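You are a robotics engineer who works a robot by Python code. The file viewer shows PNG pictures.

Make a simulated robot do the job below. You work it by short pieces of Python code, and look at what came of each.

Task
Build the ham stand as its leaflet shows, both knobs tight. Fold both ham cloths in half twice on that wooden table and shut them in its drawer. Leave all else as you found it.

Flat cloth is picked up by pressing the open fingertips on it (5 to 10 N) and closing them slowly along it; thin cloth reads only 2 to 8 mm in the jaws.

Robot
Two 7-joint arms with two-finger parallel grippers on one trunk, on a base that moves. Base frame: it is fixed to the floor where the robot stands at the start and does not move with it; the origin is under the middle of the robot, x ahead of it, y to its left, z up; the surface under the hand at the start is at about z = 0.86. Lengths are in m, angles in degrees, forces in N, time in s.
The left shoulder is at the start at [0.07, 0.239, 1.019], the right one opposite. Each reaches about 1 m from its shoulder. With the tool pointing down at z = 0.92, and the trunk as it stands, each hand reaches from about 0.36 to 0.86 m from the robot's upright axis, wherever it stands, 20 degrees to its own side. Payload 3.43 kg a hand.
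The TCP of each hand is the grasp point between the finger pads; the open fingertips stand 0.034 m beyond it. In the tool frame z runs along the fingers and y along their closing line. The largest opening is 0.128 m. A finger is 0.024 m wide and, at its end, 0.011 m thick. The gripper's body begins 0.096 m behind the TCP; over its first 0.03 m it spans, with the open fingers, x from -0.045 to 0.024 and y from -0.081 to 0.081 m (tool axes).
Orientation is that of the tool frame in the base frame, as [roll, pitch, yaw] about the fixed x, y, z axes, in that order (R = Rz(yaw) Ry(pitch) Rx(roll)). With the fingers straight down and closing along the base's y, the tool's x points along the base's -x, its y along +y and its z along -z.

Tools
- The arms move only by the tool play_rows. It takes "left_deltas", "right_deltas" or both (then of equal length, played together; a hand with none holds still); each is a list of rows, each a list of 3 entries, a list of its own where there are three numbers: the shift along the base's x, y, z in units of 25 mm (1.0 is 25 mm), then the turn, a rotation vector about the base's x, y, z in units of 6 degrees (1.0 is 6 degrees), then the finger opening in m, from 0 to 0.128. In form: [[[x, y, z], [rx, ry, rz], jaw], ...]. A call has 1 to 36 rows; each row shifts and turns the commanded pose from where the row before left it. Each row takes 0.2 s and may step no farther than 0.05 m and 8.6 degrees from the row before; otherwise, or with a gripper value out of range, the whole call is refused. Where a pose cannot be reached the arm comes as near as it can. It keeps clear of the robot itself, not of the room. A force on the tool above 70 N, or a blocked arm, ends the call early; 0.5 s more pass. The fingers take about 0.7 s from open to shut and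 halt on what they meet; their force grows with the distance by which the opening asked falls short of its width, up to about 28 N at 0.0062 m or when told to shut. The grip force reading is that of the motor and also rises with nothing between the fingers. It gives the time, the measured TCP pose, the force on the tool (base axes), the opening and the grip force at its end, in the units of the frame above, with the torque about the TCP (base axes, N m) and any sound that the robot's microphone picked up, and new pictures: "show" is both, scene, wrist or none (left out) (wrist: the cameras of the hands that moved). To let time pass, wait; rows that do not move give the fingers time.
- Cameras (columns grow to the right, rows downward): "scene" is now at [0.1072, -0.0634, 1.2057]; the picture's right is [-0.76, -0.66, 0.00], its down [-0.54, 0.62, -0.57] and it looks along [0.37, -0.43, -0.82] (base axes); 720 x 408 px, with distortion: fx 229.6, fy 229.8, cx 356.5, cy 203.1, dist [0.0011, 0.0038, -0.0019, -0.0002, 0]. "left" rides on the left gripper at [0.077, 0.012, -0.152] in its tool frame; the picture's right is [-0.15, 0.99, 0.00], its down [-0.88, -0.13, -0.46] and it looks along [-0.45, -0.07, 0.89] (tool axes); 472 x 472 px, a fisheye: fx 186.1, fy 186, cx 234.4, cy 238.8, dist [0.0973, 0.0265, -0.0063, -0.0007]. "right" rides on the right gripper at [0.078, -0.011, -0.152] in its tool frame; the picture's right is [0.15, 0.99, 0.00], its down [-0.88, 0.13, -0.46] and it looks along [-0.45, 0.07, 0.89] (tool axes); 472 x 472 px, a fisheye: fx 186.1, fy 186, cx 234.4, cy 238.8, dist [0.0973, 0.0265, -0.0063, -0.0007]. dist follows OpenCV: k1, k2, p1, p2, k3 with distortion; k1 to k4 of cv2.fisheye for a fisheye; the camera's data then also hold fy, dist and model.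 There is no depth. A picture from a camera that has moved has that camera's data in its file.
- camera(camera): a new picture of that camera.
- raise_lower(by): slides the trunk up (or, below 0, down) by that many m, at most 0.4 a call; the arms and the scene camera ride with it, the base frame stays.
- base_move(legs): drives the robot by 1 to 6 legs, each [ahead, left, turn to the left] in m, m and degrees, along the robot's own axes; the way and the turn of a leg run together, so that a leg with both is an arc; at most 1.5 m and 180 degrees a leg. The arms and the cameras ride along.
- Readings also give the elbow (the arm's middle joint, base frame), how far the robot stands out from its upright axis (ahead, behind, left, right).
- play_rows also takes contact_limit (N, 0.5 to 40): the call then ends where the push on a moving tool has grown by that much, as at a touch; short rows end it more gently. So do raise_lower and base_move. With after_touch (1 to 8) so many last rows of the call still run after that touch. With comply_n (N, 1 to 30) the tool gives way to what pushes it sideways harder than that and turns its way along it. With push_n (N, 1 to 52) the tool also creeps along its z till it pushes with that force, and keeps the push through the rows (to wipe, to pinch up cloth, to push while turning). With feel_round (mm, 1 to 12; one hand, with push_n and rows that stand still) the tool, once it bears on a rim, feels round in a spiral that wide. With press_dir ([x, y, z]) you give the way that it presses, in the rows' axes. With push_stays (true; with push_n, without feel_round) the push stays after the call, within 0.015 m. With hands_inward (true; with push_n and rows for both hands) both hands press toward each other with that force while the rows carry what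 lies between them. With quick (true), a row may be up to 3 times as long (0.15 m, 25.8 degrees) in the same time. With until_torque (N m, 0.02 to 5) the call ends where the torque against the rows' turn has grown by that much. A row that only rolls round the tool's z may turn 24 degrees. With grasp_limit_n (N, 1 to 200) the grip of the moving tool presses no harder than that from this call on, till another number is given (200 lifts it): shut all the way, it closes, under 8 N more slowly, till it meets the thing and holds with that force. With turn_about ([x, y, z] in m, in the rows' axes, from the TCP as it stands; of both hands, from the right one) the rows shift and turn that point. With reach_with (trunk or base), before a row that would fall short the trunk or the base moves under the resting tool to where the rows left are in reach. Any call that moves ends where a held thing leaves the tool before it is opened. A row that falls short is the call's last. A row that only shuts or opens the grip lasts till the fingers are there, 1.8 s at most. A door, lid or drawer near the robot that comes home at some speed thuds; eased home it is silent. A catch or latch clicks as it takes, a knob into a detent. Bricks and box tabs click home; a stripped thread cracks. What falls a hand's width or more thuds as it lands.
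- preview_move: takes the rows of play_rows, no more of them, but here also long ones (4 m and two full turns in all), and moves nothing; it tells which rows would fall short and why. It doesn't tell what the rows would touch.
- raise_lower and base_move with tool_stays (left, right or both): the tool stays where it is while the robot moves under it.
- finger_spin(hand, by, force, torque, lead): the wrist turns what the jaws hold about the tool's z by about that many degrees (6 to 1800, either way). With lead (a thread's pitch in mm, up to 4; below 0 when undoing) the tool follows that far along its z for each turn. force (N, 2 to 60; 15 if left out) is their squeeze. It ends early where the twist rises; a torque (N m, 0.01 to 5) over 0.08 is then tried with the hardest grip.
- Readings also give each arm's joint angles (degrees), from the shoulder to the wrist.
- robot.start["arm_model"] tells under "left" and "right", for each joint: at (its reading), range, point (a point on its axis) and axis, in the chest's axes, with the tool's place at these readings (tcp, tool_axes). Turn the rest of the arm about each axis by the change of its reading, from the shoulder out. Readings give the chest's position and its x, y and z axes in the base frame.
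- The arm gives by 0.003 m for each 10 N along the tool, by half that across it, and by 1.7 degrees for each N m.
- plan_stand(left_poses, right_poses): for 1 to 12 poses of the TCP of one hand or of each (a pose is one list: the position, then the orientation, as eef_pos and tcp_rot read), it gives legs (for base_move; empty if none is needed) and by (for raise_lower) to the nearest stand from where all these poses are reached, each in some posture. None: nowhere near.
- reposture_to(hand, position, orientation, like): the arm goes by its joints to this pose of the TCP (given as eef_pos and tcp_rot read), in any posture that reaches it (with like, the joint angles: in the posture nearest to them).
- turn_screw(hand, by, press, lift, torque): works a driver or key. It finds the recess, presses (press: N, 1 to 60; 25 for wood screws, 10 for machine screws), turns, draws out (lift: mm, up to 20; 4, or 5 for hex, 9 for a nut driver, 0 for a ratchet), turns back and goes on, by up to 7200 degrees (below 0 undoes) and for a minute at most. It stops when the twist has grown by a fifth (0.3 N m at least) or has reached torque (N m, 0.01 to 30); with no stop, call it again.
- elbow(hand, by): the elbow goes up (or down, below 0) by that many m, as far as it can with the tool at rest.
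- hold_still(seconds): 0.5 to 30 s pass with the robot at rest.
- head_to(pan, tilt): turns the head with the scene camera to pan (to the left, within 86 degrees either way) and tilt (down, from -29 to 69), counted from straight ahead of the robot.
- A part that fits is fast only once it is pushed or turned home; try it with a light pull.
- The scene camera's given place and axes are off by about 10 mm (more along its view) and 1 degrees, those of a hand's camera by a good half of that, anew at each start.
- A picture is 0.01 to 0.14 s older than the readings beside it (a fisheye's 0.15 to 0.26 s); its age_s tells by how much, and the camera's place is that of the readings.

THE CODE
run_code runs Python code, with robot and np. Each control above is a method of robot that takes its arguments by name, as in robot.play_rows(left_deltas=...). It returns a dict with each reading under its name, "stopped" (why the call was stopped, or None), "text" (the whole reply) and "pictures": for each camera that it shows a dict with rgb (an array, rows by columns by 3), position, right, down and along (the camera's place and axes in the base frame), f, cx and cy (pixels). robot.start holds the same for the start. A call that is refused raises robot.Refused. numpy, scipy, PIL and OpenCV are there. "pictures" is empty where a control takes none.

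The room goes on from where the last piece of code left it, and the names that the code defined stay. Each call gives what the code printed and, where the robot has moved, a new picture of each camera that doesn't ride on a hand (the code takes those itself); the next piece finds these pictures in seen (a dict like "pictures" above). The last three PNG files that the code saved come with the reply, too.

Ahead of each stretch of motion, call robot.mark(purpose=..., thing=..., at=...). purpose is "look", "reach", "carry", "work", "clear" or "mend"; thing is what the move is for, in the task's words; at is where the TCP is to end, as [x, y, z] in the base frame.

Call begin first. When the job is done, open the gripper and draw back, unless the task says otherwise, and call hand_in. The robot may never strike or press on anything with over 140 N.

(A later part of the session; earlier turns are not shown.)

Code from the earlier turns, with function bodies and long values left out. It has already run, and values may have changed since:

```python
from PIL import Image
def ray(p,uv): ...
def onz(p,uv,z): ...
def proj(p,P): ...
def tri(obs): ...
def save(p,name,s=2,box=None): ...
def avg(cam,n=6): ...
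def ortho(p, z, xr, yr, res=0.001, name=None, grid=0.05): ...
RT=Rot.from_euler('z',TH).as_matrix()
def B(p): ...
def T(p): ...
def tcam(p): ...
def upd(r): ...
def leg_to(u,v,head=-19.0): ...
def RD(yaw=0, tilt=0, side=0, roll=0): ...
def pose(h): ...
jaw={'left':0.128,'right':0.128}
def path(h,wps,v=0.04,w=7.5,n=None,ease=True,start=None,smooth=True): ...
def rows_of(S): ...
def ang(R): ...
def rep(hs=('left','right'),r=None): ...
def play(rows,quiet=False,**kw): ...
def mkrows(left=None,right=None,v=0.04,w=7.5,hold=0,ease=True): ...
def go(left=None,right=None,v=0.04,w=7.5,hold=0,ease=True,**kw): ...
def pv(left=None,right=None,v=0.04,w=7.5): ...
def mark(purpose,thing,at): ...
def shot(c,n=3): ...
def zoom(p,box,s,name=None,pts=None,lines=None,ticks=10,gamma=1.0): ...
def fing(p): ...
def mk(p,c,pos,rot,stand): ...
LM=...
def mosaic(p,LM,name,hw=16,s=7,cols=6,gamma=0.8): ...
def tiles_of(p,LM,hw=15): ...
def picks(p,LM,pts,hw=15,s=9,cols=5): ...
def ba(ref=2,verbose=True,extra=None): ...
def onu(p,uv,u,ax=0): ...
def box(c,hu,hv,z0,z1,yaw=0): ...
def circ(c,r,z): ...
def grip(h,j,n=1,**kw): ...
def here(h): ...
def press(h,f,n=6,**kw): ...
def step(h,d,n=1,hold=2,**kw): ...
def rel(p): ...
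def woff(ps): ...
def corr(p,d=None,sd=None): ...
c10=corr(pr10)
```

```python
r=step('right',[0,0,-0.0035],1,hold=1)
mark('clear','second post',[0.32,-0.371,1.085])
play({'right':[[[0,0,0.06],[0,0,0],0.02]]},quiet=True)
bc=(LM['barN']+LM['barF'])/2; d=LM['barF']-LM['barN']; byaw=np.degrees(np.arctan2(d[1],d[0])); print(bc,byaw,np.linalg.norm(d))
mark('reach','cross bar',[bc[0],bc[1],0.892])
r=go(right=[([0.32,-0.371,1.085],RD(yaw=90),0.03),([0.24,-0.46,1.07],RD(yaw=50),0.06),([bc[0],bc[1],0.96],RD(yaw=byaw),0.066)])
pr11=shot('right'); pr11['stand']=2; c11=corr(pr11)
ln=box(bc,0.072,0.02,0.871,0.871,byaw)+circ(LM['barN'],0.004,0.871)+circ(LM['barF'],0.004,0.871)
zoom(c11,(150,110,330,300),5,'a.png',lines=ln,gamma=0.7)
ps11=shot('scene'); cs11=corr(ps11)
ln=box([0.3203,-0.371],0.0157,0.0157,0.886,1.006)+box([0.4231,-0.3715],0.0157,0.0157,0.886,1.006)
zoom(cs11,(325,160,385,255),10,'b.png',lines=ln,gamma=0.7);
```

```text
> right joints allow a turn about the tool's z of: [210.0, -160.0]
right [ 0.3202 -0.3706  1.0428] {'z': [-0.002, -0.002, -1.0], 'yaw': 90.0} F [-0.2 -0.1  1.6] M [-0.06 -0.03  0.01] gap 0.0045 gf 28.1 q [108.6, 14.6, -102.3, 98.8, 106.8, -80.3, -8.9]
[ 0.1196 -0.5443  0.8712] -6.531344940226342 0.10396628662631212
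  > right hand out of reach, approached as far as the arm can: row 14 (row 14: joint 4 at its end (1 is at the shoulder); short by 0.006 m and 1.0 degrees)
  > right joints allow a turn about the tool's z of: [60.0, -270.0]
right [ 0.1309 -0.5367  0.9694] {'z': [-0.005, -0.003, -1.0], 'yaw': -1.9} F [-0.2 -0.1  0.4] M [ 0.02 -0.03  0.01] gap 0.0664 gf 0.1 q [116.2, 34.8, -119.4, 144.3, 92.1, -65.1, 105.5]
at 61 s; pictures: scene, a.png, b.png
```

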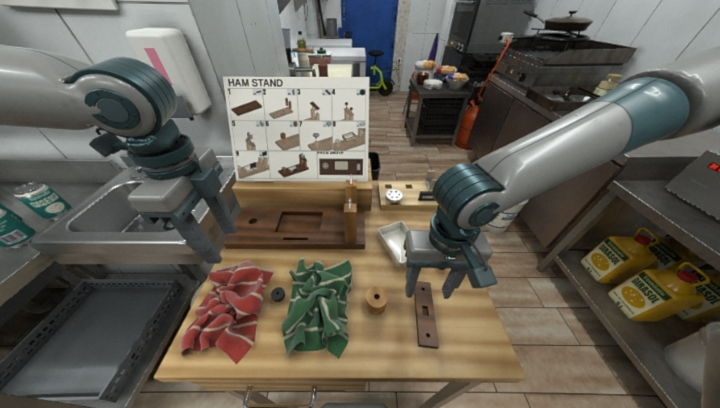

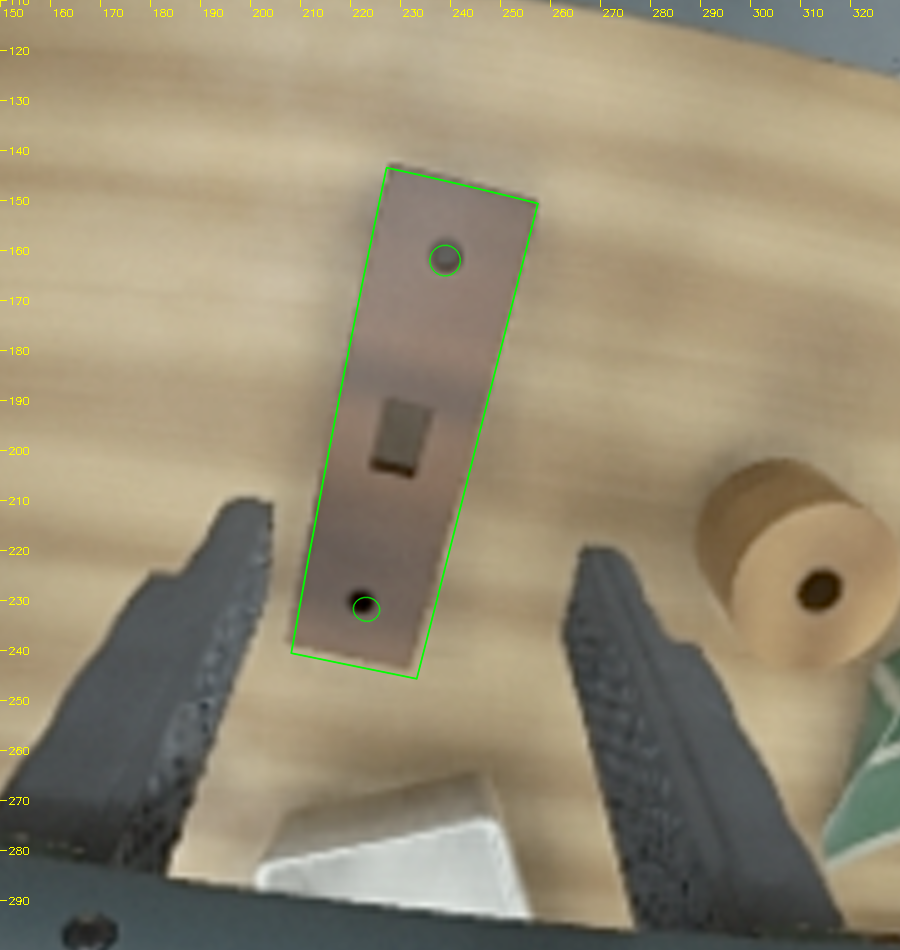

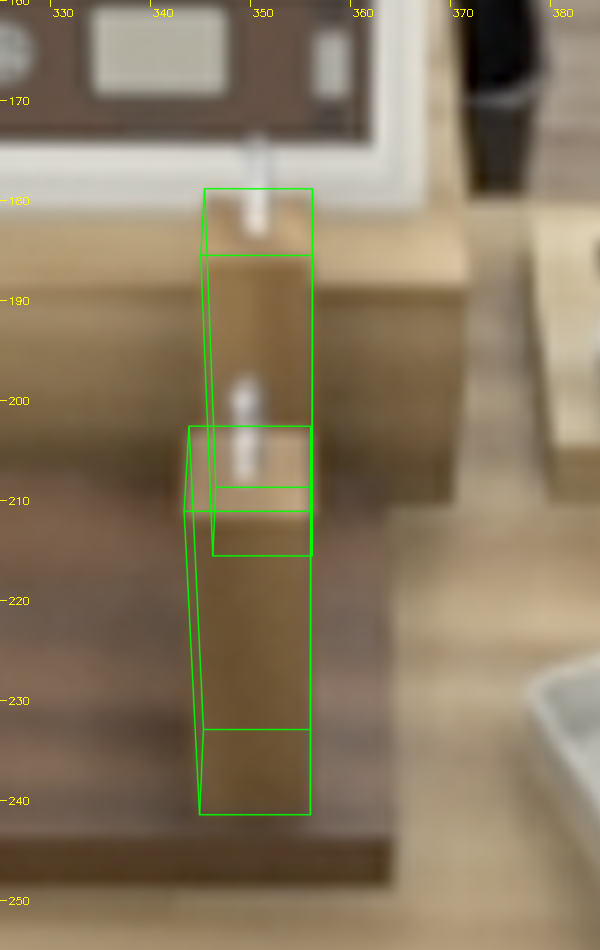

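```python
r=upd(robot.raise_lower(by=0.08,tool_stays='right')); rep(r=r)
hN,hF=onz(c11,[(239.1,161.2),(222.2,230.4)],0.8712); print(hN,hF,np.linalg.norm(hN-hF))
```

```text
left [ 0.1693 -0.1294  1.1602] {'z': [-0.003, 0.0, -1.0], 'yaw': -90.2} F [-0.1 -0.   0. ] M [ 0.   -0.04 -0.03] gap 0.0591 gf 0.1 q [127.8, 53.7, -113.1, 136.2, 111.1, -80.8, -14.1]
right [ 0.1311 -0.537   0.9686] {'z': [-0.007, -0.005, -1.0], 'yaw': -1.9} F [0.  0.2 0.7] M [-0.03 -0.    0.01] gap 0.0664 gf 0.0 q [106.1, 32.3, -125.9, 142.7, 76.6, -63.1, 111.3]
[ 0.0668 -0.5383  0.8712] [ 0.169  -0.5519  0.8712] 0.10309940510693252
at 63 s; pictures: scene
```

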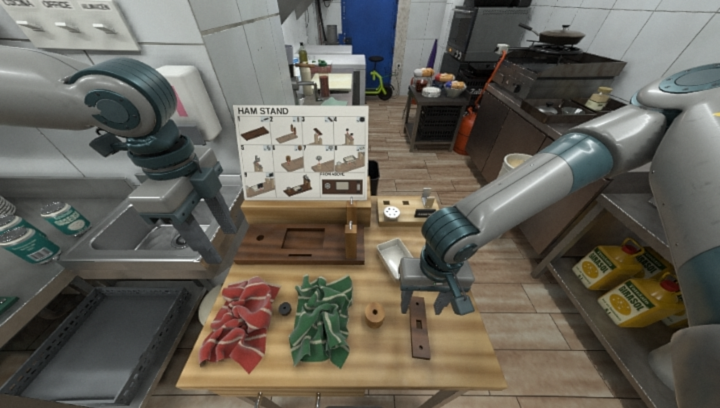

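```python
r=go(right=[([0.119,-0.5447,0.93],RD(yaw=-6.8),0.06),([0.119,-0.5447,0.896],RD(yaw=-6.8),0.06)],v=0.025)
pr12=shot('right'); pr12['stand']=2; c12=corr(pr12)
zoom(c12,(150,110,330,300),5,'a.png',lines=box(bc,0.072,0.02,0.871,0.871,byaw)+circ(LM['barN'],0.004,0.871)+circ(LM['barF'],0.004,0.871),gamma=0.7);
```

```text
> right joints allow a turn about the tool's z of: [60.0, -300.0]
right [ 0.1182 -0.5447  0.8968] {'z': [0.003, -0.002, -1.0], 'yaw': -6.8} F [0.4 0.1 0.7] M [-0.03  0.06  0.01] gap 0.0594 gf 0.0 q [93.0, 34.0, -126.6, 141.2, 62.5, -67.2, 119.2]
at 64 s; pictures: scene, a.png
```

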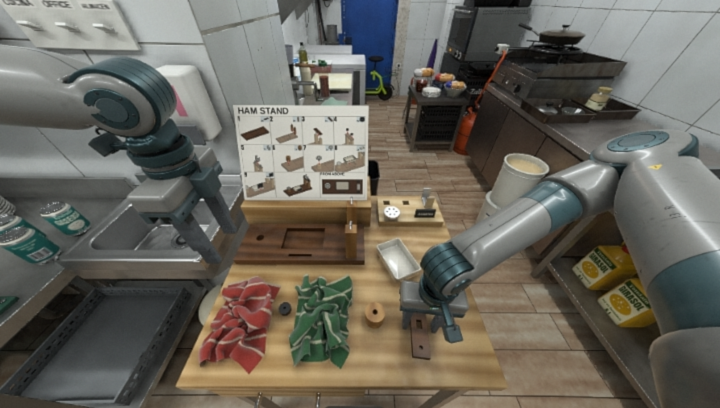

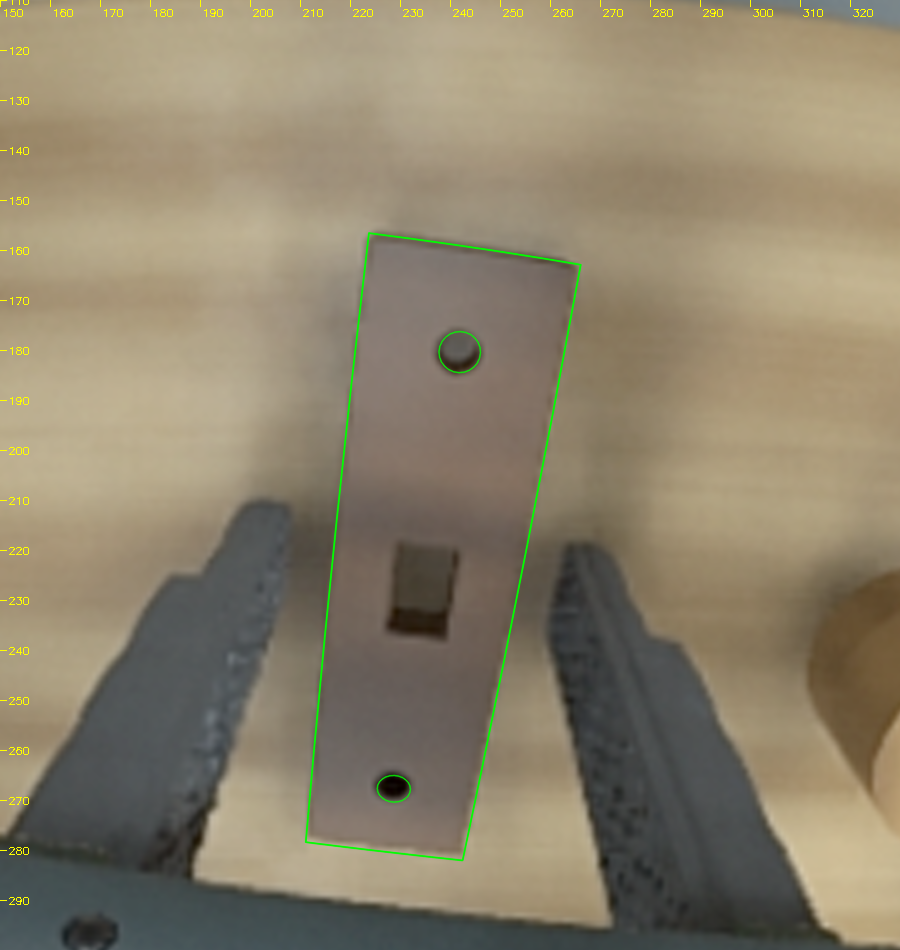

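```python
print('back stud',onz(c10,[(135.4,223.2)],1.005),onz(c10,[(122.3,234.6)],1.033))
r=go(right=[([0.119,-0.5447,0.8935],RD(yaw=-6.6),0.05)],quiet=True)
grip('right',0.0); gbar=pose('right')
mark('carry','cross bar',[0.372,-0.371,1.045])
r=go(right=[([0.125,-0.543,0.95],RD(yaw=-6.6)),([0.22,-0.47,1.09],RD(yaw=-3)),([0.34,-0.385,1.10],RD()),([0.372,-0.371,1.084],RD())])
pr13=shot('right'); pr13['stand']=2; c13=corr(pr13); ps13=shot('scene'); cs13=corr(ps13)
SF=np.array([0.3203,-0.3707]); SB=np.array([0.4237,-0.3712])
tp,tR=pose('right'); zt=tp[2]-(gbar[0][2]-0.8712)
ln=circ(SF,0.003,1.034)+circ(SB,0.003,1.034)+box(SF,0.0157,0.0157,1.005,1.005)
zoom(c13,(180,130,300,300),6,'a.png',lines=ln,gamma=0.7)
zoom(cs13,(325,170,385,255),10,'b.png',lines=ln,gamma=0.7);
```

```text
back stud [ 0.4238 -0.37    1.005 ] [ 0.4231 -0.3706  1.033 ]
  > right joints allow a turn about the tool's z of: [60.0, -300.0]
right [ 0.1194 -0.5447  0.8944] {'z': [0.003, -0.0, -1.0], 'yaw': -6.6} F [0.5 0.5 2.8] M [-0.02  0.15  0.  ] gap 0.0395 gf 28.2 q [92.8, 34.1, -126.7, 140.8, 62.4, -66.9, 118.6]
  > right joints allow a turn about the tool's z of: [120.0, -240.0]
right [ 0.3715 -0.3709  1.0833] {'z': [-0.007, 0.004, -1.0], 'yaw': -0.1} F [-0.2  0.3 -0.3] M [-0.07 -0.07  0.  ] gap 0.0395 gf 28.0 q [106.8, 12.0, -108.2, 89.3, 107.3, -76.0, 72.8]
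at 69 s; pictures: scene, a.png, b.png
```

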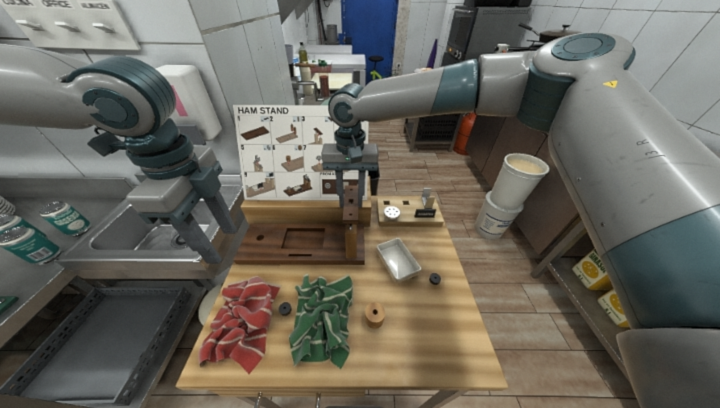

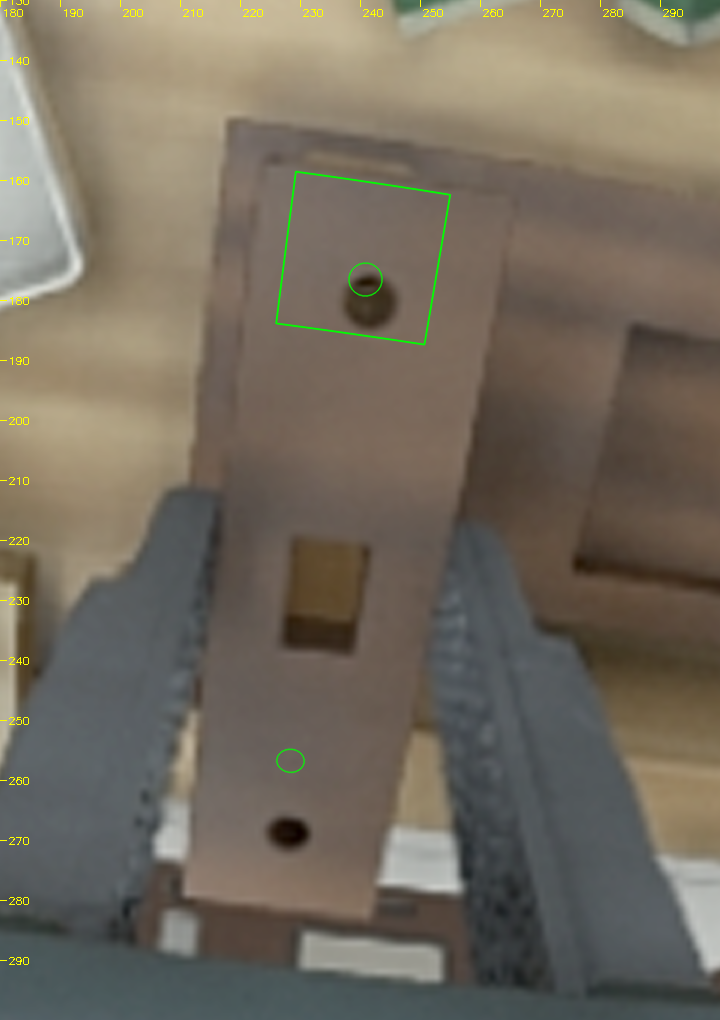

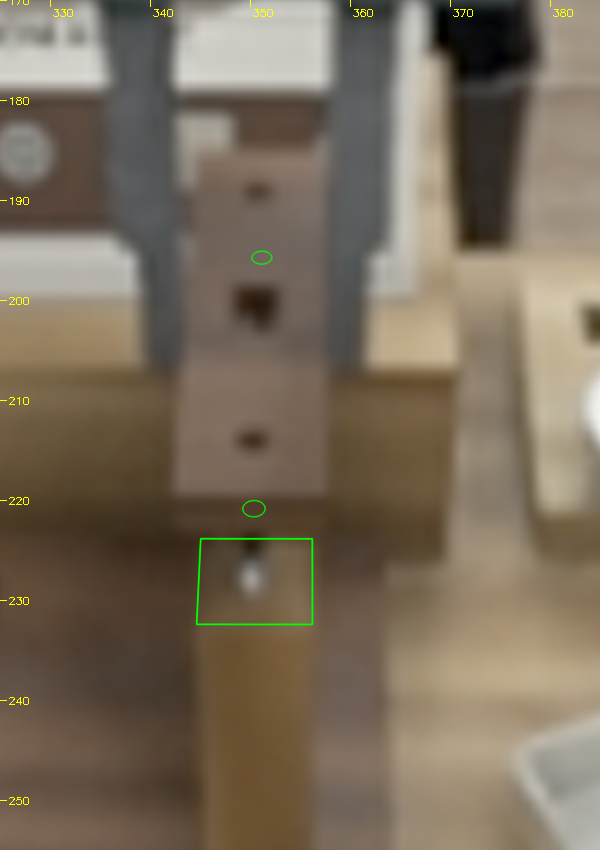

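```python
h=onz(c13,[(241.6,180.2),(227.9,268.8)],zt); print(zt,h,np.linalg.norm(h[0]-h[1]))
print('in tool',(h-tp)@tR)
print(onz(c12,[(241.6,180.0),(228.6,267.1)],0.8712))
```

```text
1.0600999999999998 [[ 0.3201 -0.3707  1.0601]
 [ 0.424  -0.3708  1.0601]] 0.10392571744945736
in tool [[ 0.0513 -0.      0.0236]
 [-0.0527  0.0001  0.0228]]
[[ 0.0676 -0.5386  0.8712]
 [ 0.1702 -0.5503  0.8712]]
at 69 s; pictures: none, as the robot has not moved
```

```python
mark('work','cross bar',[0.3713,-0.3708,1.043])
r=go(right=[([0.3712,-0.3708,1.076],RD(yaw=-0.05)),([0.3712,-0.3708,1.040],)],v=0.004,contact_limit=5)
```

```text
STOPPED: stopped in row 12 (right hand): the force on the tool changed by as much as was asked; the commanded pose now lies on the row's line, as far along as the tool got
  > right joints allow a turn about the tool's z of: [120.0, -240.0]
  > stopped in row 12 (right hand): the force on the tool changed by as much as was asked; the commanded pose now lies on the row's line, as far along as the tool got
right [ 0.372  -0.3706  1.0429] {'z': [0.003, -0.0, -1.0], 'yaw': -0.1} F [-0.7 -0.4  0.8] M [ 0.04 -0.09  0.  ] gap 0.0395 gf 27.4 q [104.3, 11.5, -110.7, 90.1, 104.2, -72.5, 74.2]
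at 72 s; pictures: scene
```

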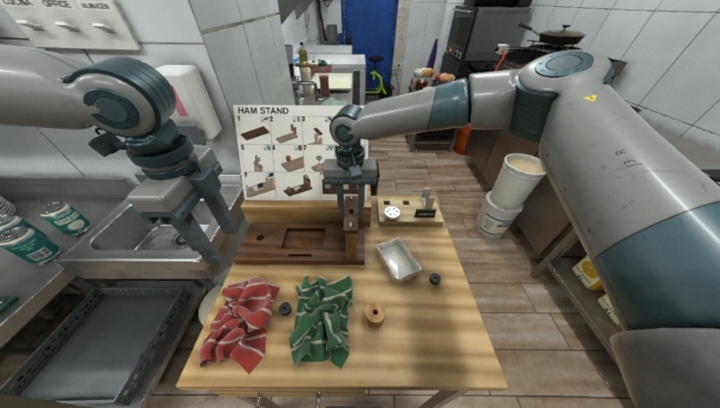

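```python
mark('clear','cross bar',[0.372,-0.371,1.10])
play({'right':[[[0,0,0],[0,0,0],0.056]]},quiet=True)
r=go(right=[([0.372,-0.371,1.09],RD(),0.056)],quiet=True)
pr14=shot('right'); pr14['stand']=2; c14=corr(pr14)
K1=LM['knob1'][:2]; K2=LM['knob2'][:2]
mark('reach','knobs',[*K2,0.899])
r=go(right=[([0.34,-0.47,1.07],RD(yaw=35)),([*K2,0.945],RD(yaw=90),0.054)],left=[([*K1,0.955],RD(yaw=-90),0.054)])
pr15=shot('right'); pr15['stand']=2; c15=corr(pr15); pl15=shot('left'); pl15['stand']=2; cl15=corr(pl15)
zoom(c14,(180,140,300,300),6,'a.png',lines=circ(SF,0.003,1.034)+circ(SB,0.003,1.034),gamma=0.7)
zoom(c15,(180,150,300,260),7,'b.png',lines=circ(K2,0.017,0.8776)+circ(K2,0.003,0.8776),gamma=0.6)
zoom(cl15,(180,150,300,260),7,'c.png',lines=circ(K1,0.017,0.8776)+circ(K1,0.003,0.8776),gamma=0.6);
```

```text
> left joints allow a turn about the tool's z of: [190.0, -160.0]
  > right joints allow a turn about the tool's z of: [180.0, -160.0]
left [ 0.1561 -0.1994  0.9552] {'z': [0.002, 0.003, -1.0], 'yaw': -90.1} F [ 0.2 -0.   0.2] M [0.01 0.03 0.  ] gap 0.0532 gf 0.1 q [101.4, 38.9, -122.6, 139.1, 75.9, -67.0, 10.3]
right [ 0.2448 -0.616   0.9445] {'z': [0.002, 0.003, -1.0], 'yaw': 90.1} F [-0.1  0.1  0.2] M [-0.01 -0.03  0.01] gap 0.0535 gf 0.1 q [97.7, 47.3, -117.6, 124.6, 81.3, -68.9, -12.3]
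at 78 s; pictures: scene, a.png, b.png, c.png
```

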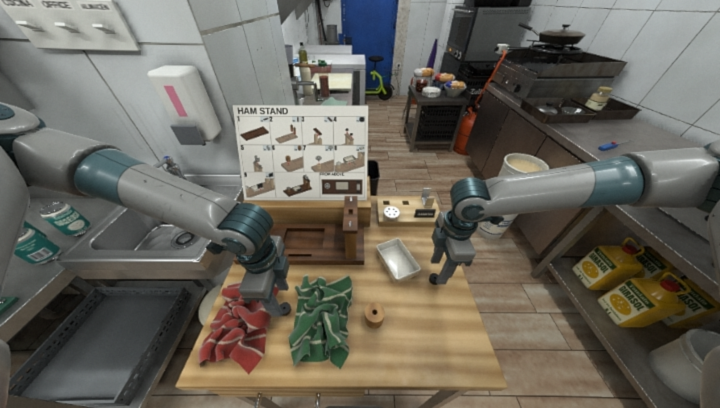

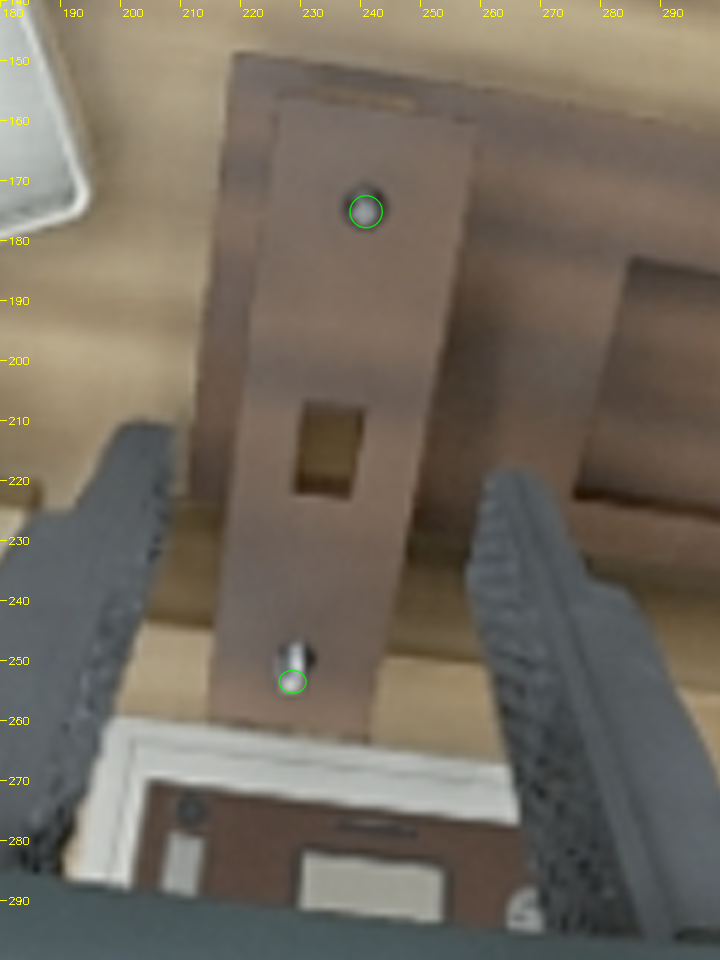

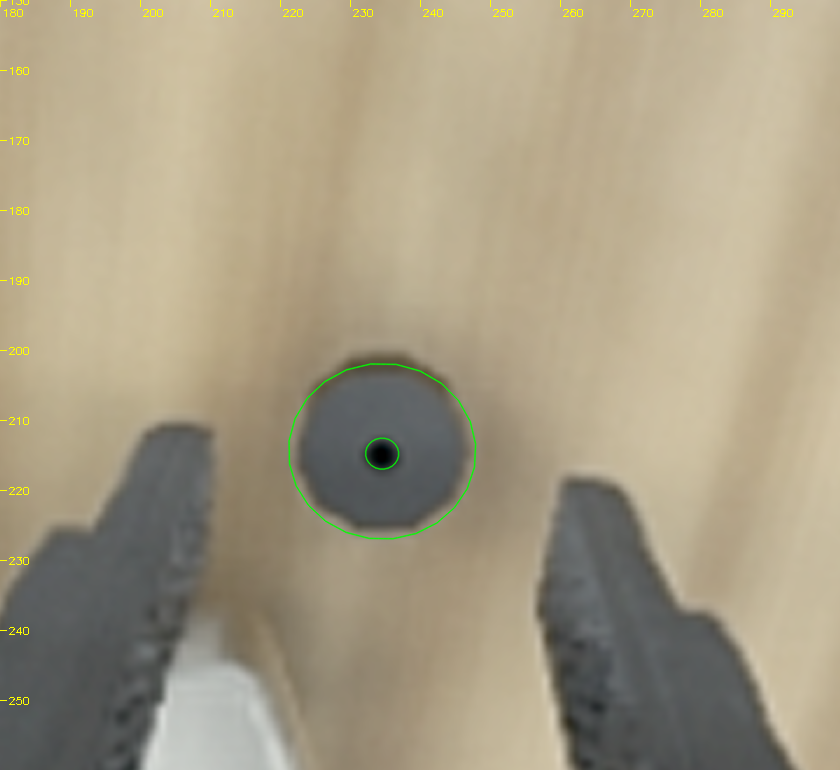

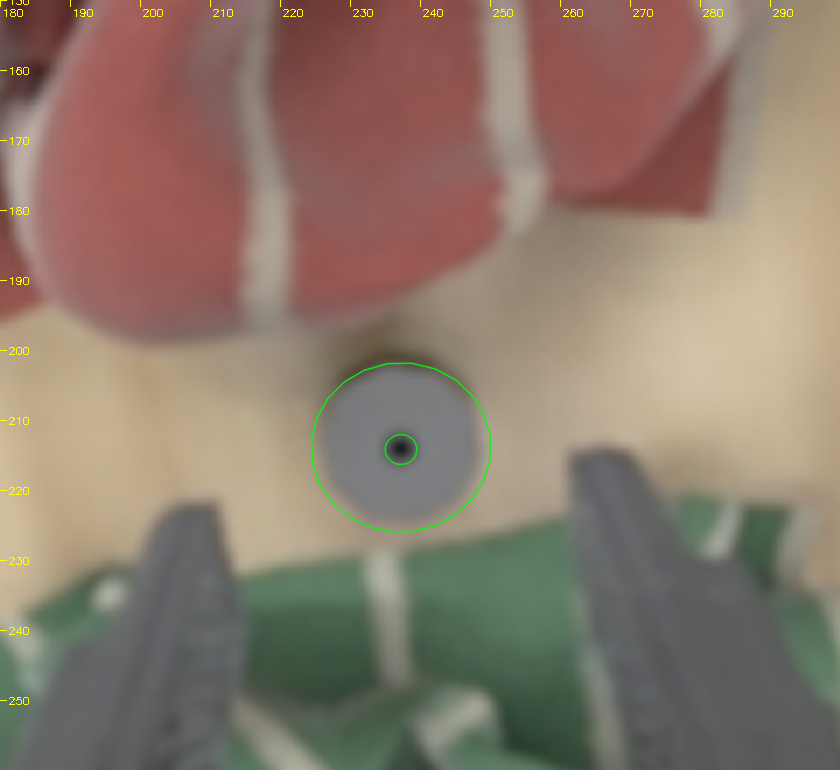

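```python
r=go(right=[([*K2,0.8985],RD(yaw=90),0.046)],left=[([*K1,0.8985],RD(yaw=-90),0.046)],v=0.022)
r=play({'left':[[[0,0,0],[0,0,0],0.0]],'right':[[[0,0,0],[0,0,0],0.0]]})
gk={h:pose(h) for h in('left','right')}
pr16=shot('right'); c16=corr(pr16); pl16=shot('left'); cl16=corr(pl16)
zoom(c16,(190,185,280,275),9,'b.png',lines=circ(here('right'),0.0155,0.8776)+circ(here('right'),0.003,0.8776),gamma=0.6)
zoom(cl16,(190,185,280,275),9,'c.png',lines=circ(here('left'),0.0155,0.8776)+circ(here('left'),0.003,0.8776),gamma=0.6);
```

```text
> left joints allow a turn about the tool's z of: [190.0, -170.0]
  > right joints allow a turn about the tool's z of: [190.0, -160.0]
left [ 0.1574 -0.199   0.8984] {'z': [-0.003, -0.004, -1.0], 'yaw': -89.6} F [-0.   0.3  0.4] M [-0.05 -0.01  0.02] gap 0.0462 gf 0.1 q [94.0, 38.1, -125.1, 135.4, 67.6, -65.1, 11.5]
right [ 0.2443 -0.6152  0.8984] {'z': [-0.002, -0.003, -1.0], 'yaw': 90.1} F [ 0.  -0.3  0.1] M [0.07 0.02 0.01] gap 0.047 gf 0.1 q [93.1, 45.6, -119.9, 122.0, 76.1, -65.7, -11.0]
  > left joints allow a turn about the tool's z of: [190.0, -170.0]
  > right joints allow a turn about the tool's z of: [190.0, -160.0]
left [ 0.1573 -0.1992  0.8987] {'z': [-0.005, -0.004, -1.0], 'yaw': -89.6} F [-0.2  0.   0.2] M [-0.   -0.05  0.03] gap 0.0308 gf 28.1 q [94.0, 38.1, -125.1, 135.4, 67.8, -65.1, 11.4]
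right [ 0.2443 -0.615   0.8983] {'z': [-0.003, -0.003, -1.0], 'yaw': 90.1} F [-0.3 -0.   0.1] M [ 0.01 -0.06  0.01] gap 0.0302 gf 28.7 q [93.0, 45.6, -119.9, 121.9, 76.4, -65.7, -11.2]
at 81 s; pictures: scene, b.png, c.png
```

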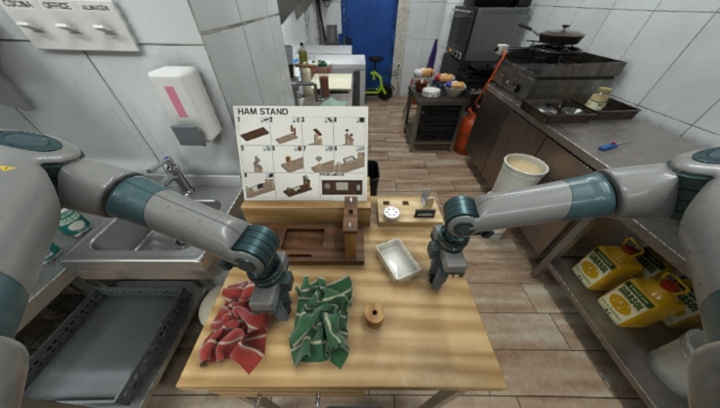

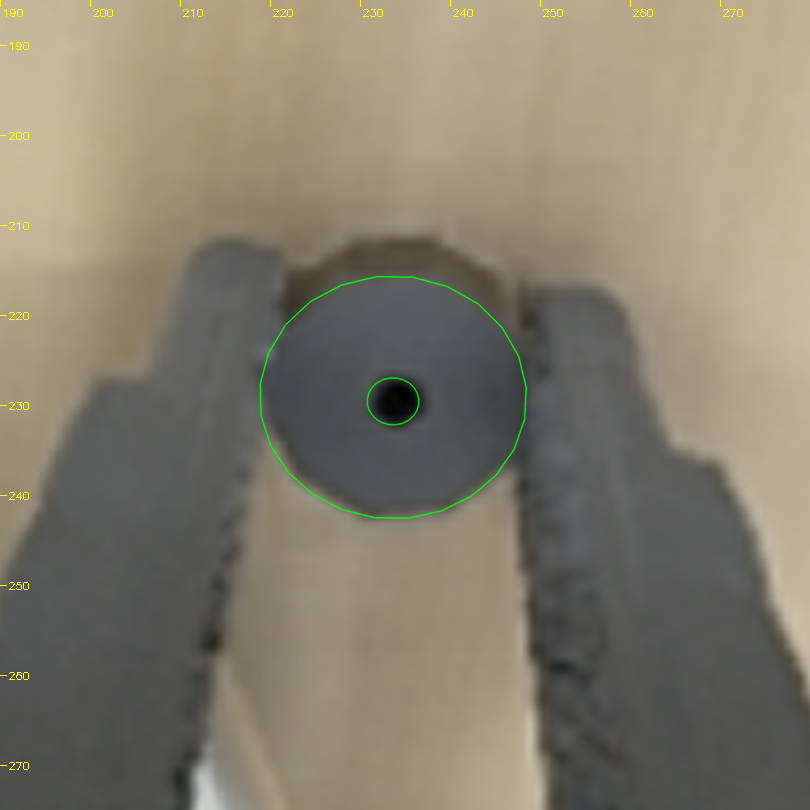

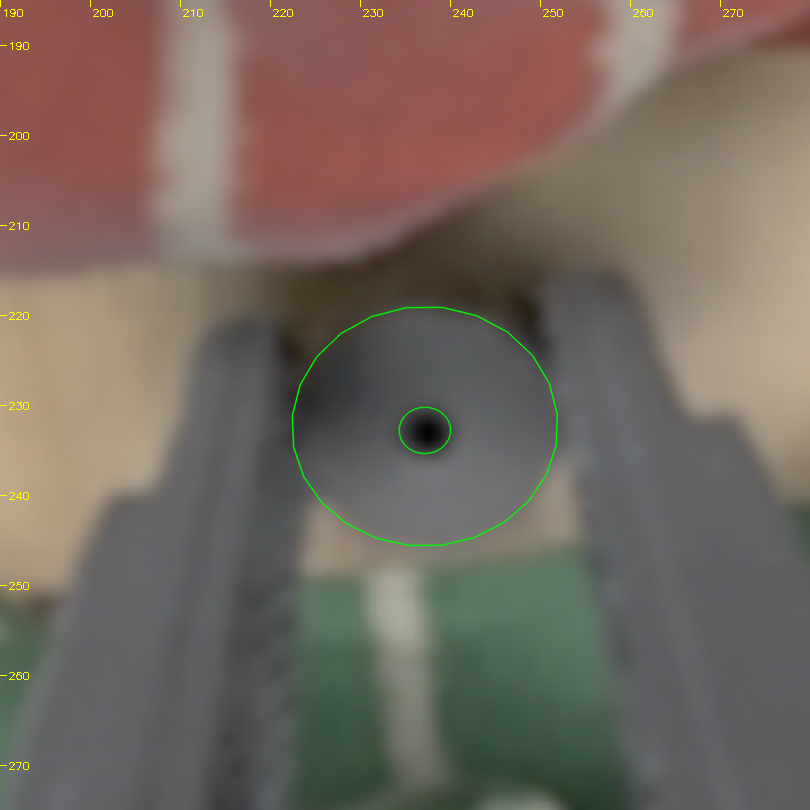

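```python
print(onz(c14,[(240.8,175.3),(228.3,253.5)],1.034))
SB=np.array([0.4236,-0.3709]); SF=np.array([0.3203,-0.3707])
mark('carry','knob',[*SB,1.077])
r=go(right=[([0.25,-0.612,0.96],RD(yaw=90)),([0.38,-0.46,1.10],),([0.42,-0.39,1.10],),([*SB,1.09],)],left=[([0.16,-0.197,0.96],RD(yaw=-90)),([0.22,-0.13,1.04],RD(yaw=-70))])
pr17=shot('right'); c17=corr(pr17)
zoom(c17,(190,185,330,275),8,'b.png',lines=circ(SF,0.003,1.034)+circ(SB,0.003,1.034),gamma=0.6);
print(onz(c17,[(233.9,229.6)],here('right')[2]-0.0207))
```

```text
[[ 0.3204 -0.3708  1.034 ]
 [ 0.4237 -0.3717  1.034 ]]
  > left joints allow a turn about the tool's z of: [170.0, -170.0]
  > right joints allow a turn about the tool's z of: [220.0, -140.0]
left [ 0.2203 -0.1299  1.0397] {'z': [0.002, -0.001, -1.0], 'yaw': -70.5} F [ 0.  -0.1 -0.1] M [ 0.    0.   -0.01] gap 0.0308 gf 27.4 q [113.2, 50.5, -120.1, 131.0, 93.2, -71.6, 5.6]
right [ 0.4229 -0.3712  1.0904] {'z': [0.003, -0.003, -1.0], 'yaw': 90.1} F [0.3 0.  0.4] M [0.01 0.07 0.01] gap 0.0302 gf 27.9 q [103.7, 9.9, -104.9, 77.9, 105.5, -80.9, -24.9]
[ 0.4227 -0.3714  1.0697]
at 84 s; pictures: scene, b.png
```

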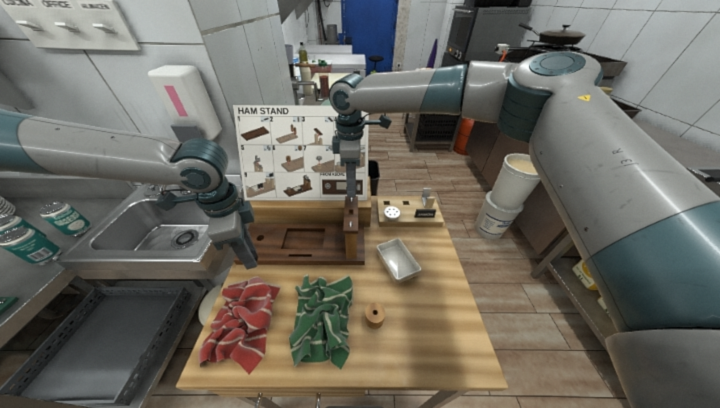

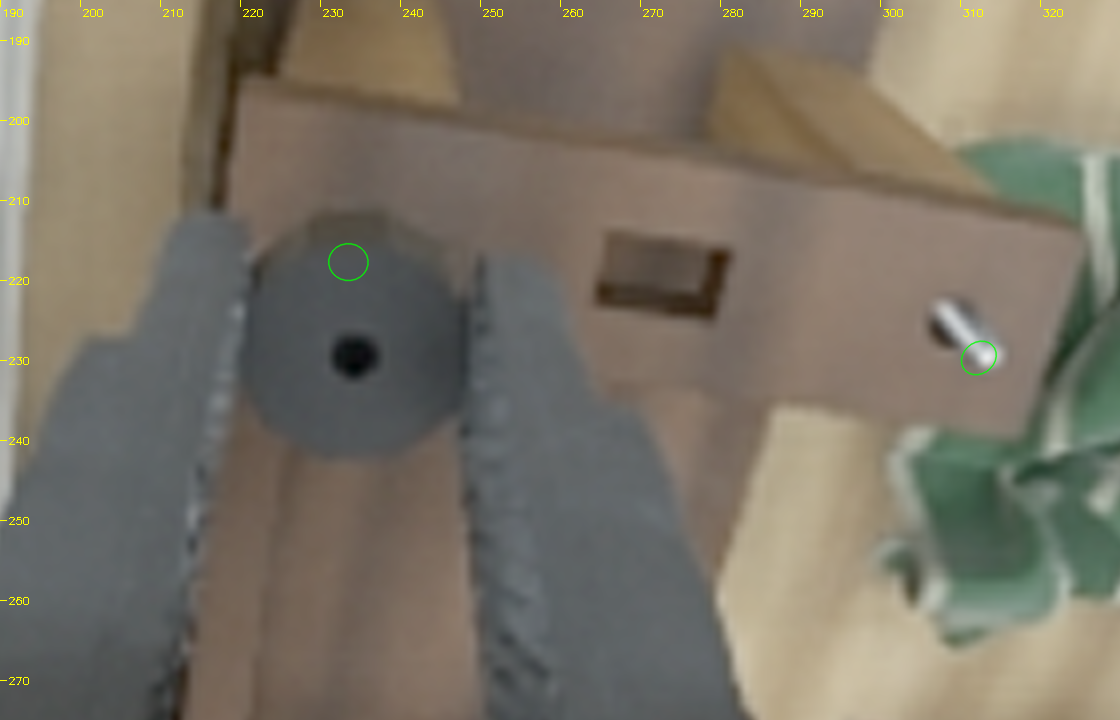

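```python
mark('work','knob',[0.4234,-0.3713,1.064])
r=go(right=[([0.4234,-0.3713,1.084],RD(yaw=90)),([0.4234,-0.3713,1.06],)],v=0.003,contact_limit=4)
```

```text
STOPPED: stopped in row 12 (right hand): the force on the tool changed by as much as was asked; the commanded pose now lies on the row's line, as far along as the tool got
  > right joints allow a turn about the tool's z of: [210.0, -140.0]
  > stopped in row 12 (right hand): the force on the tool changed by as much as was asked; the commanded pose now lies on the row's line, as far along as the tool got
right [ 0.424  -0.3712  1.0644] {'z': [-0.0, 0.002, -1.0], 'yaw': 90.1} F [0.4 0.  1.3] M [-0.06 -0.02  0.  ] gap 0.0302 gf 27.7 q [101.3, 10.0, -105.2, 78.0, 103.7, -79.4, -24.6]
at 87 s; pictures: scene
```

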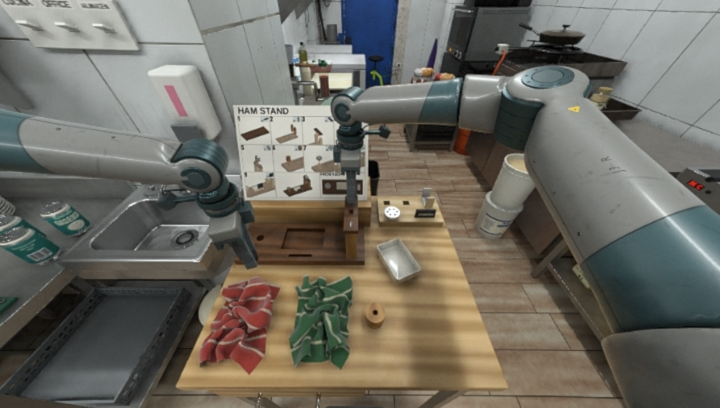

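```python
def roll(h,deg,per=15,**kw):
    n=int(np.ceil(abs(deg)/per)); z=RT@pose(h)[1][:,2]
    return play({h:[[[0,0,0],[float(x) for x in z*deg/n/6],jaw[h]]]*n},**kw)
r=roll('right',180,15,push_n=5,until_torque=0.15)
```

```text
> right joints allow a turn about the tool's z of: [20.0, -320.0]
right [ 0.4238 -0.3724  1.0639] {'z': [0.003, 0.002, -1.0], 'yaw': -90.0} F [-0.8 -0.9  4.4] M [-0.08 -0.07  0.03] gap 0.0302 gf 27.6 q [105.3, 8.8, -112.3, 78.2, 109.3, -74.1, 154.0]
at 90 s; pictures: scene
```

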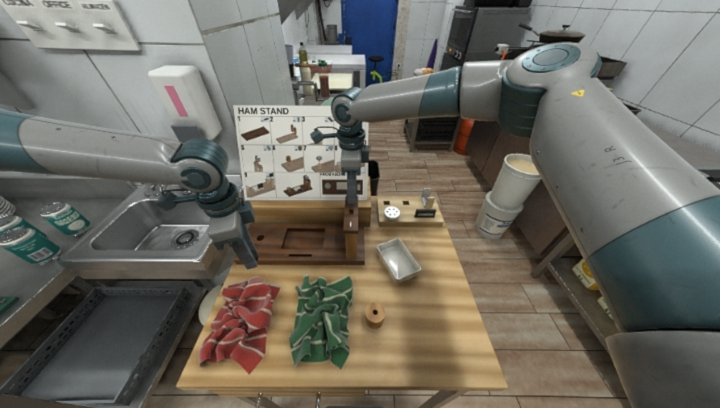

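```python
r=upd(robot.finger_spin(hand='right',by=1080,force=20,torque=0.5,lead=1.0)); rep('right',r)
```

```text
> fingers rolled: 1080.0
  > strokes: 7
right [ 0.4229 -0.3718  1.06  ] {'z': [0.014, 0.005, -1.0], 'yaw': -90.3} F [ 0.2 -0.   0.4] M [0.03 0.03 0.  ] gap 0.047 gf 0.1 q [71.4, 5.4, -55.4, 79.3, 62.1, -115.6, 151.8]
at 136 s; pictures: scene
```

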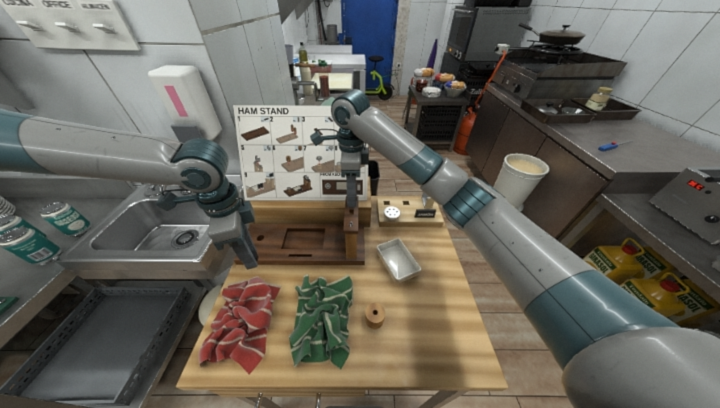

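```python
print(r['text'])
pr18=shot('right',5); c18=corr(pr18); ps18=shot('scene',5); pl18=shot('left',5)
zoom(c18,(140,170,300,290),7,'a.png',lines=circ(SB,0.0155,1.021)+circ(SB,0.0155,1.0435)+circ(SB,0.003,1.0435),gamma=0.6)
zoom(corr(ps18),(325,175,385,245),12,'b.png',gamma=0.6)
save(pl18,'c.png',2)
```

```text
time: 135.5
left_eef_pos: [0.4859, -0.2268, 1.0396]
left_tcp_rot: [179.9, 0.1, 90.5]
left_force: [-0.1, 0.4, -0.1]
left_mean force: [-0.26, 0.23, -0.12]
left_moment: [-0.08, -0.03, -0.01]
left_finger_gap: 0.0308
left_finger_force: 28.5
left_joint angles: [113.1, 50.4, -120.1, 131.0, 93.2, -71.6, 5.6]
left_elbow: [0.475, 0.096, 1.382]
right_eef_pos: [0.5988, -0.5212, 1.06]
right_tcp_rot: [179.2, -0.3, 70.7]
right_force: [0.2, -0.1, 0.4]
right_mean force: [-0.09, 0.03, 0.06]
right_moment: [0.04, 0.02, 0.0]
right_finger_gap: 0.047
right_finger_force: 0.1
right_joint angles: [71.4, 5.4, -55.4, 79.3, 62.1, -115.6, 151.8]
right_elbow: [0.344, -0.709, 1.162]
trunk travel left (down, up): [-0.761, 0.179]
robot x, y, heading: [-0.0322, -0.3153, -18.6]
stands out: [0.73, 0.3, 0.63, 0.33]
chest position: [-0.0257, -0.3143, 1.2809]
chest axes: [[0.9465, -0.3228, -0.0043], [0.3228, 0.9465, -0.0013], [0.0045, -0.0002, 1.0]]
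head pan, tilt: [0.0, 41.9]
fingers rolled: 1080.0
strokes: 7
at 136 s; pictures: a.png, b.png, c.png
```

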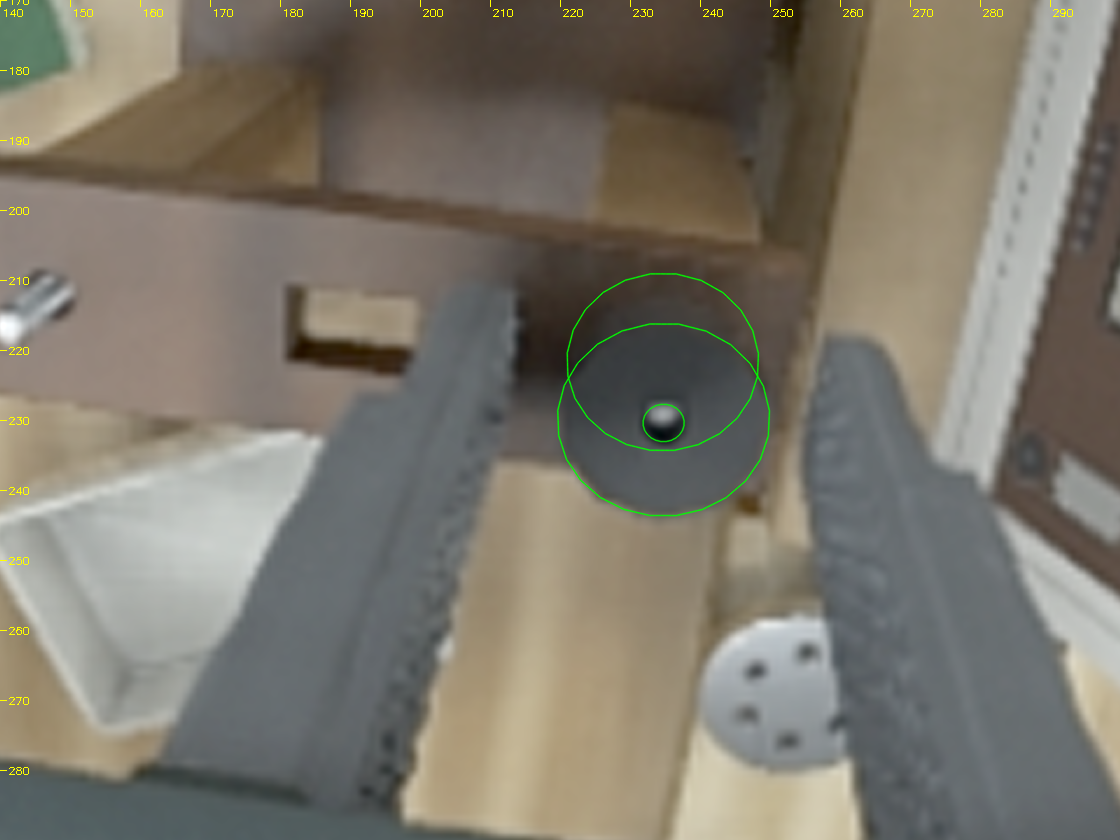

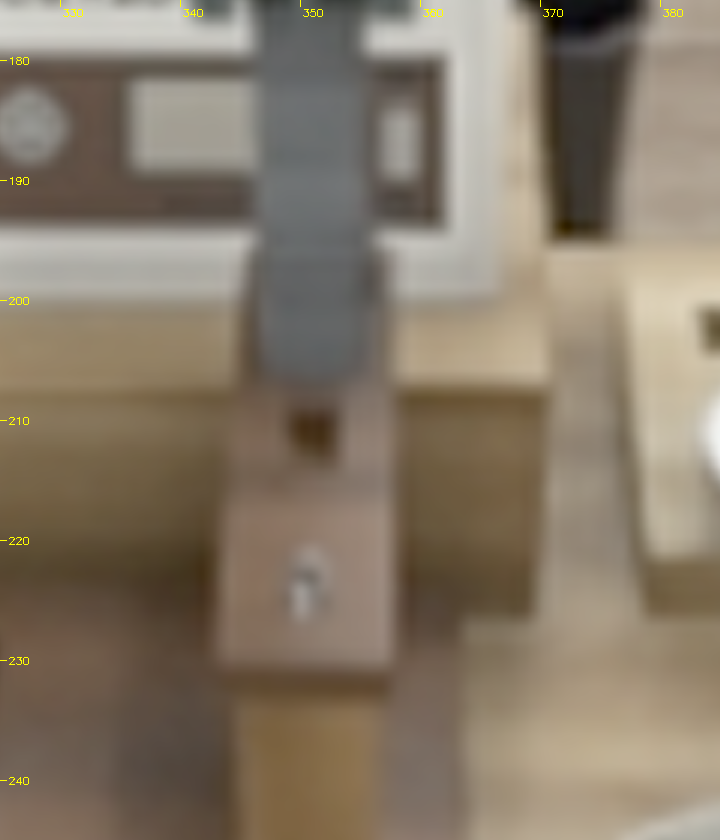

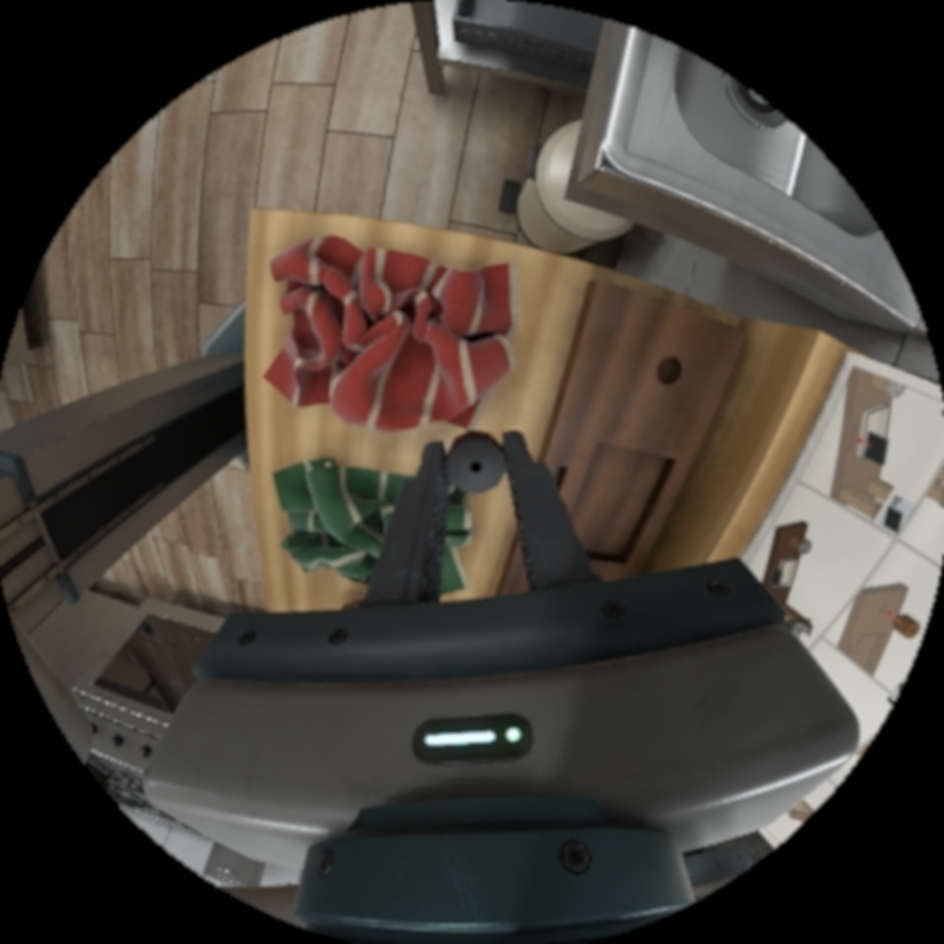

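```python
r=upd(robot.elbow(hand='right',by=0.17)); rep('right',r)
jaw['right']=0.044
r=go(right=[([0.4236,-0.3716,1.0615],RD(yaw=-90),0.044)],quiet=True)
r=roll('right',-260,22)
```

```text
right [ 0.4233 -0.3715  1.0607] {'z': [0.014, 0.01, -1.0], 'yaw': -90.4} F [-0.2  0.2  0. ] M [-0.02 -0.05  0.  ] gap 0.047 gf 0.0 q [97.6, 11.3, -99.5, 79.2, 98.1, -82.6, 157.5]
  > right joints allow a turn about the tool's z of: [280.0, -60.0]
right [ 0.4233 -0.3717  1.0611] {'z': [-0.006, -0.006, -1.0], 'yaw': 170.3} F [-0.3  0.4  0.1] M [-0.08 -0.06  0.  ] gap 0.044 gf 0.0 q [93.2, 10.9, -92.1, 77.6, 93.4, -89.5, -103.5]
at 141 s; pictures: scene
```

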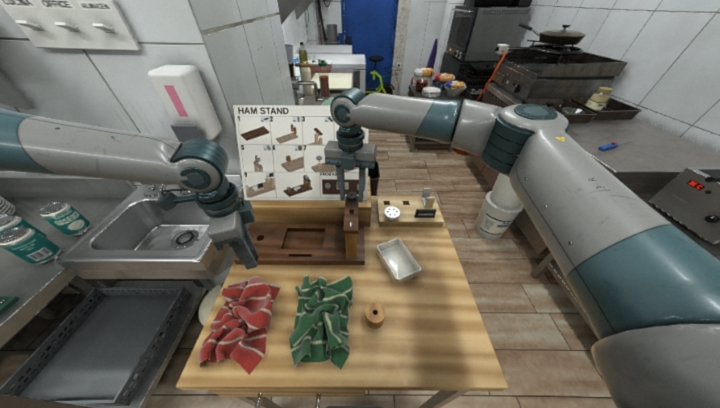

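```python
def rollz(h,deg,per=20,**kw):   # deg>0: clockwise seen from above
    n=int(np.ceil(abs(deg)/per))
    return play({h:[[[0,0,0],[0,0,-deg/n/6],jaw[h]]]*n},**kw)
pa=shot('right',4); psa=shot('scene',5)
zoom(corr(psa),(325,175,385,245),12,'b.png',gamma=0.6,lines=circ(SB,0.0155,1.0435))
grip('right',0.0)
r=roll('right',220,18,until_torque=0.15)
pb=shot('right',4)
Image.fromarray(np.hstack([zoom(corr(p),(210,200,260,255),12,gamma=0.6,lines=circ(SB,0.0155,1.0435)) for p in(pa,pb)])).save('a.png')
```

```text
> right joints allow a turn about the tool's z of: [280.0, -60.0]
right [ 0.4236 -0.3718  1.0611] {'z': [-0.008, -0.007, -1.0], 'yaw': 170.3} F [-0.3 -0.   0.3] M [ 0.   -0.03  0.01] gap 0.03 gf 27.7 q [93.2, 10.9, -92.1, 77.4, 93.4, -89.6, -103.6]
STOPPED: stopped in row 13 (right hand): the torque grew by the amount asked; the commanded pose is now the measured one
  > right joints allow a turn about the tool's z of: [80.0, -260.0]
  > stopped in row 13 (right hand): the torque grew by the amount asked; the commanded pose is now the measured one
right [ 0.4248 -0.3718  1.0618] {'z': [-0.01, -0.003, -1.0], 'yaw': -29.6} F [1.4 0.7 2.3] M [-0.03 -0.16 -0.32] gap 0.0288 gf 27.7 q [96.1, 10.7, -97.0, 77.2, 97.4, -85.8, 95.6]
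at 145 s; pictures: scene, b.png, a.png
```

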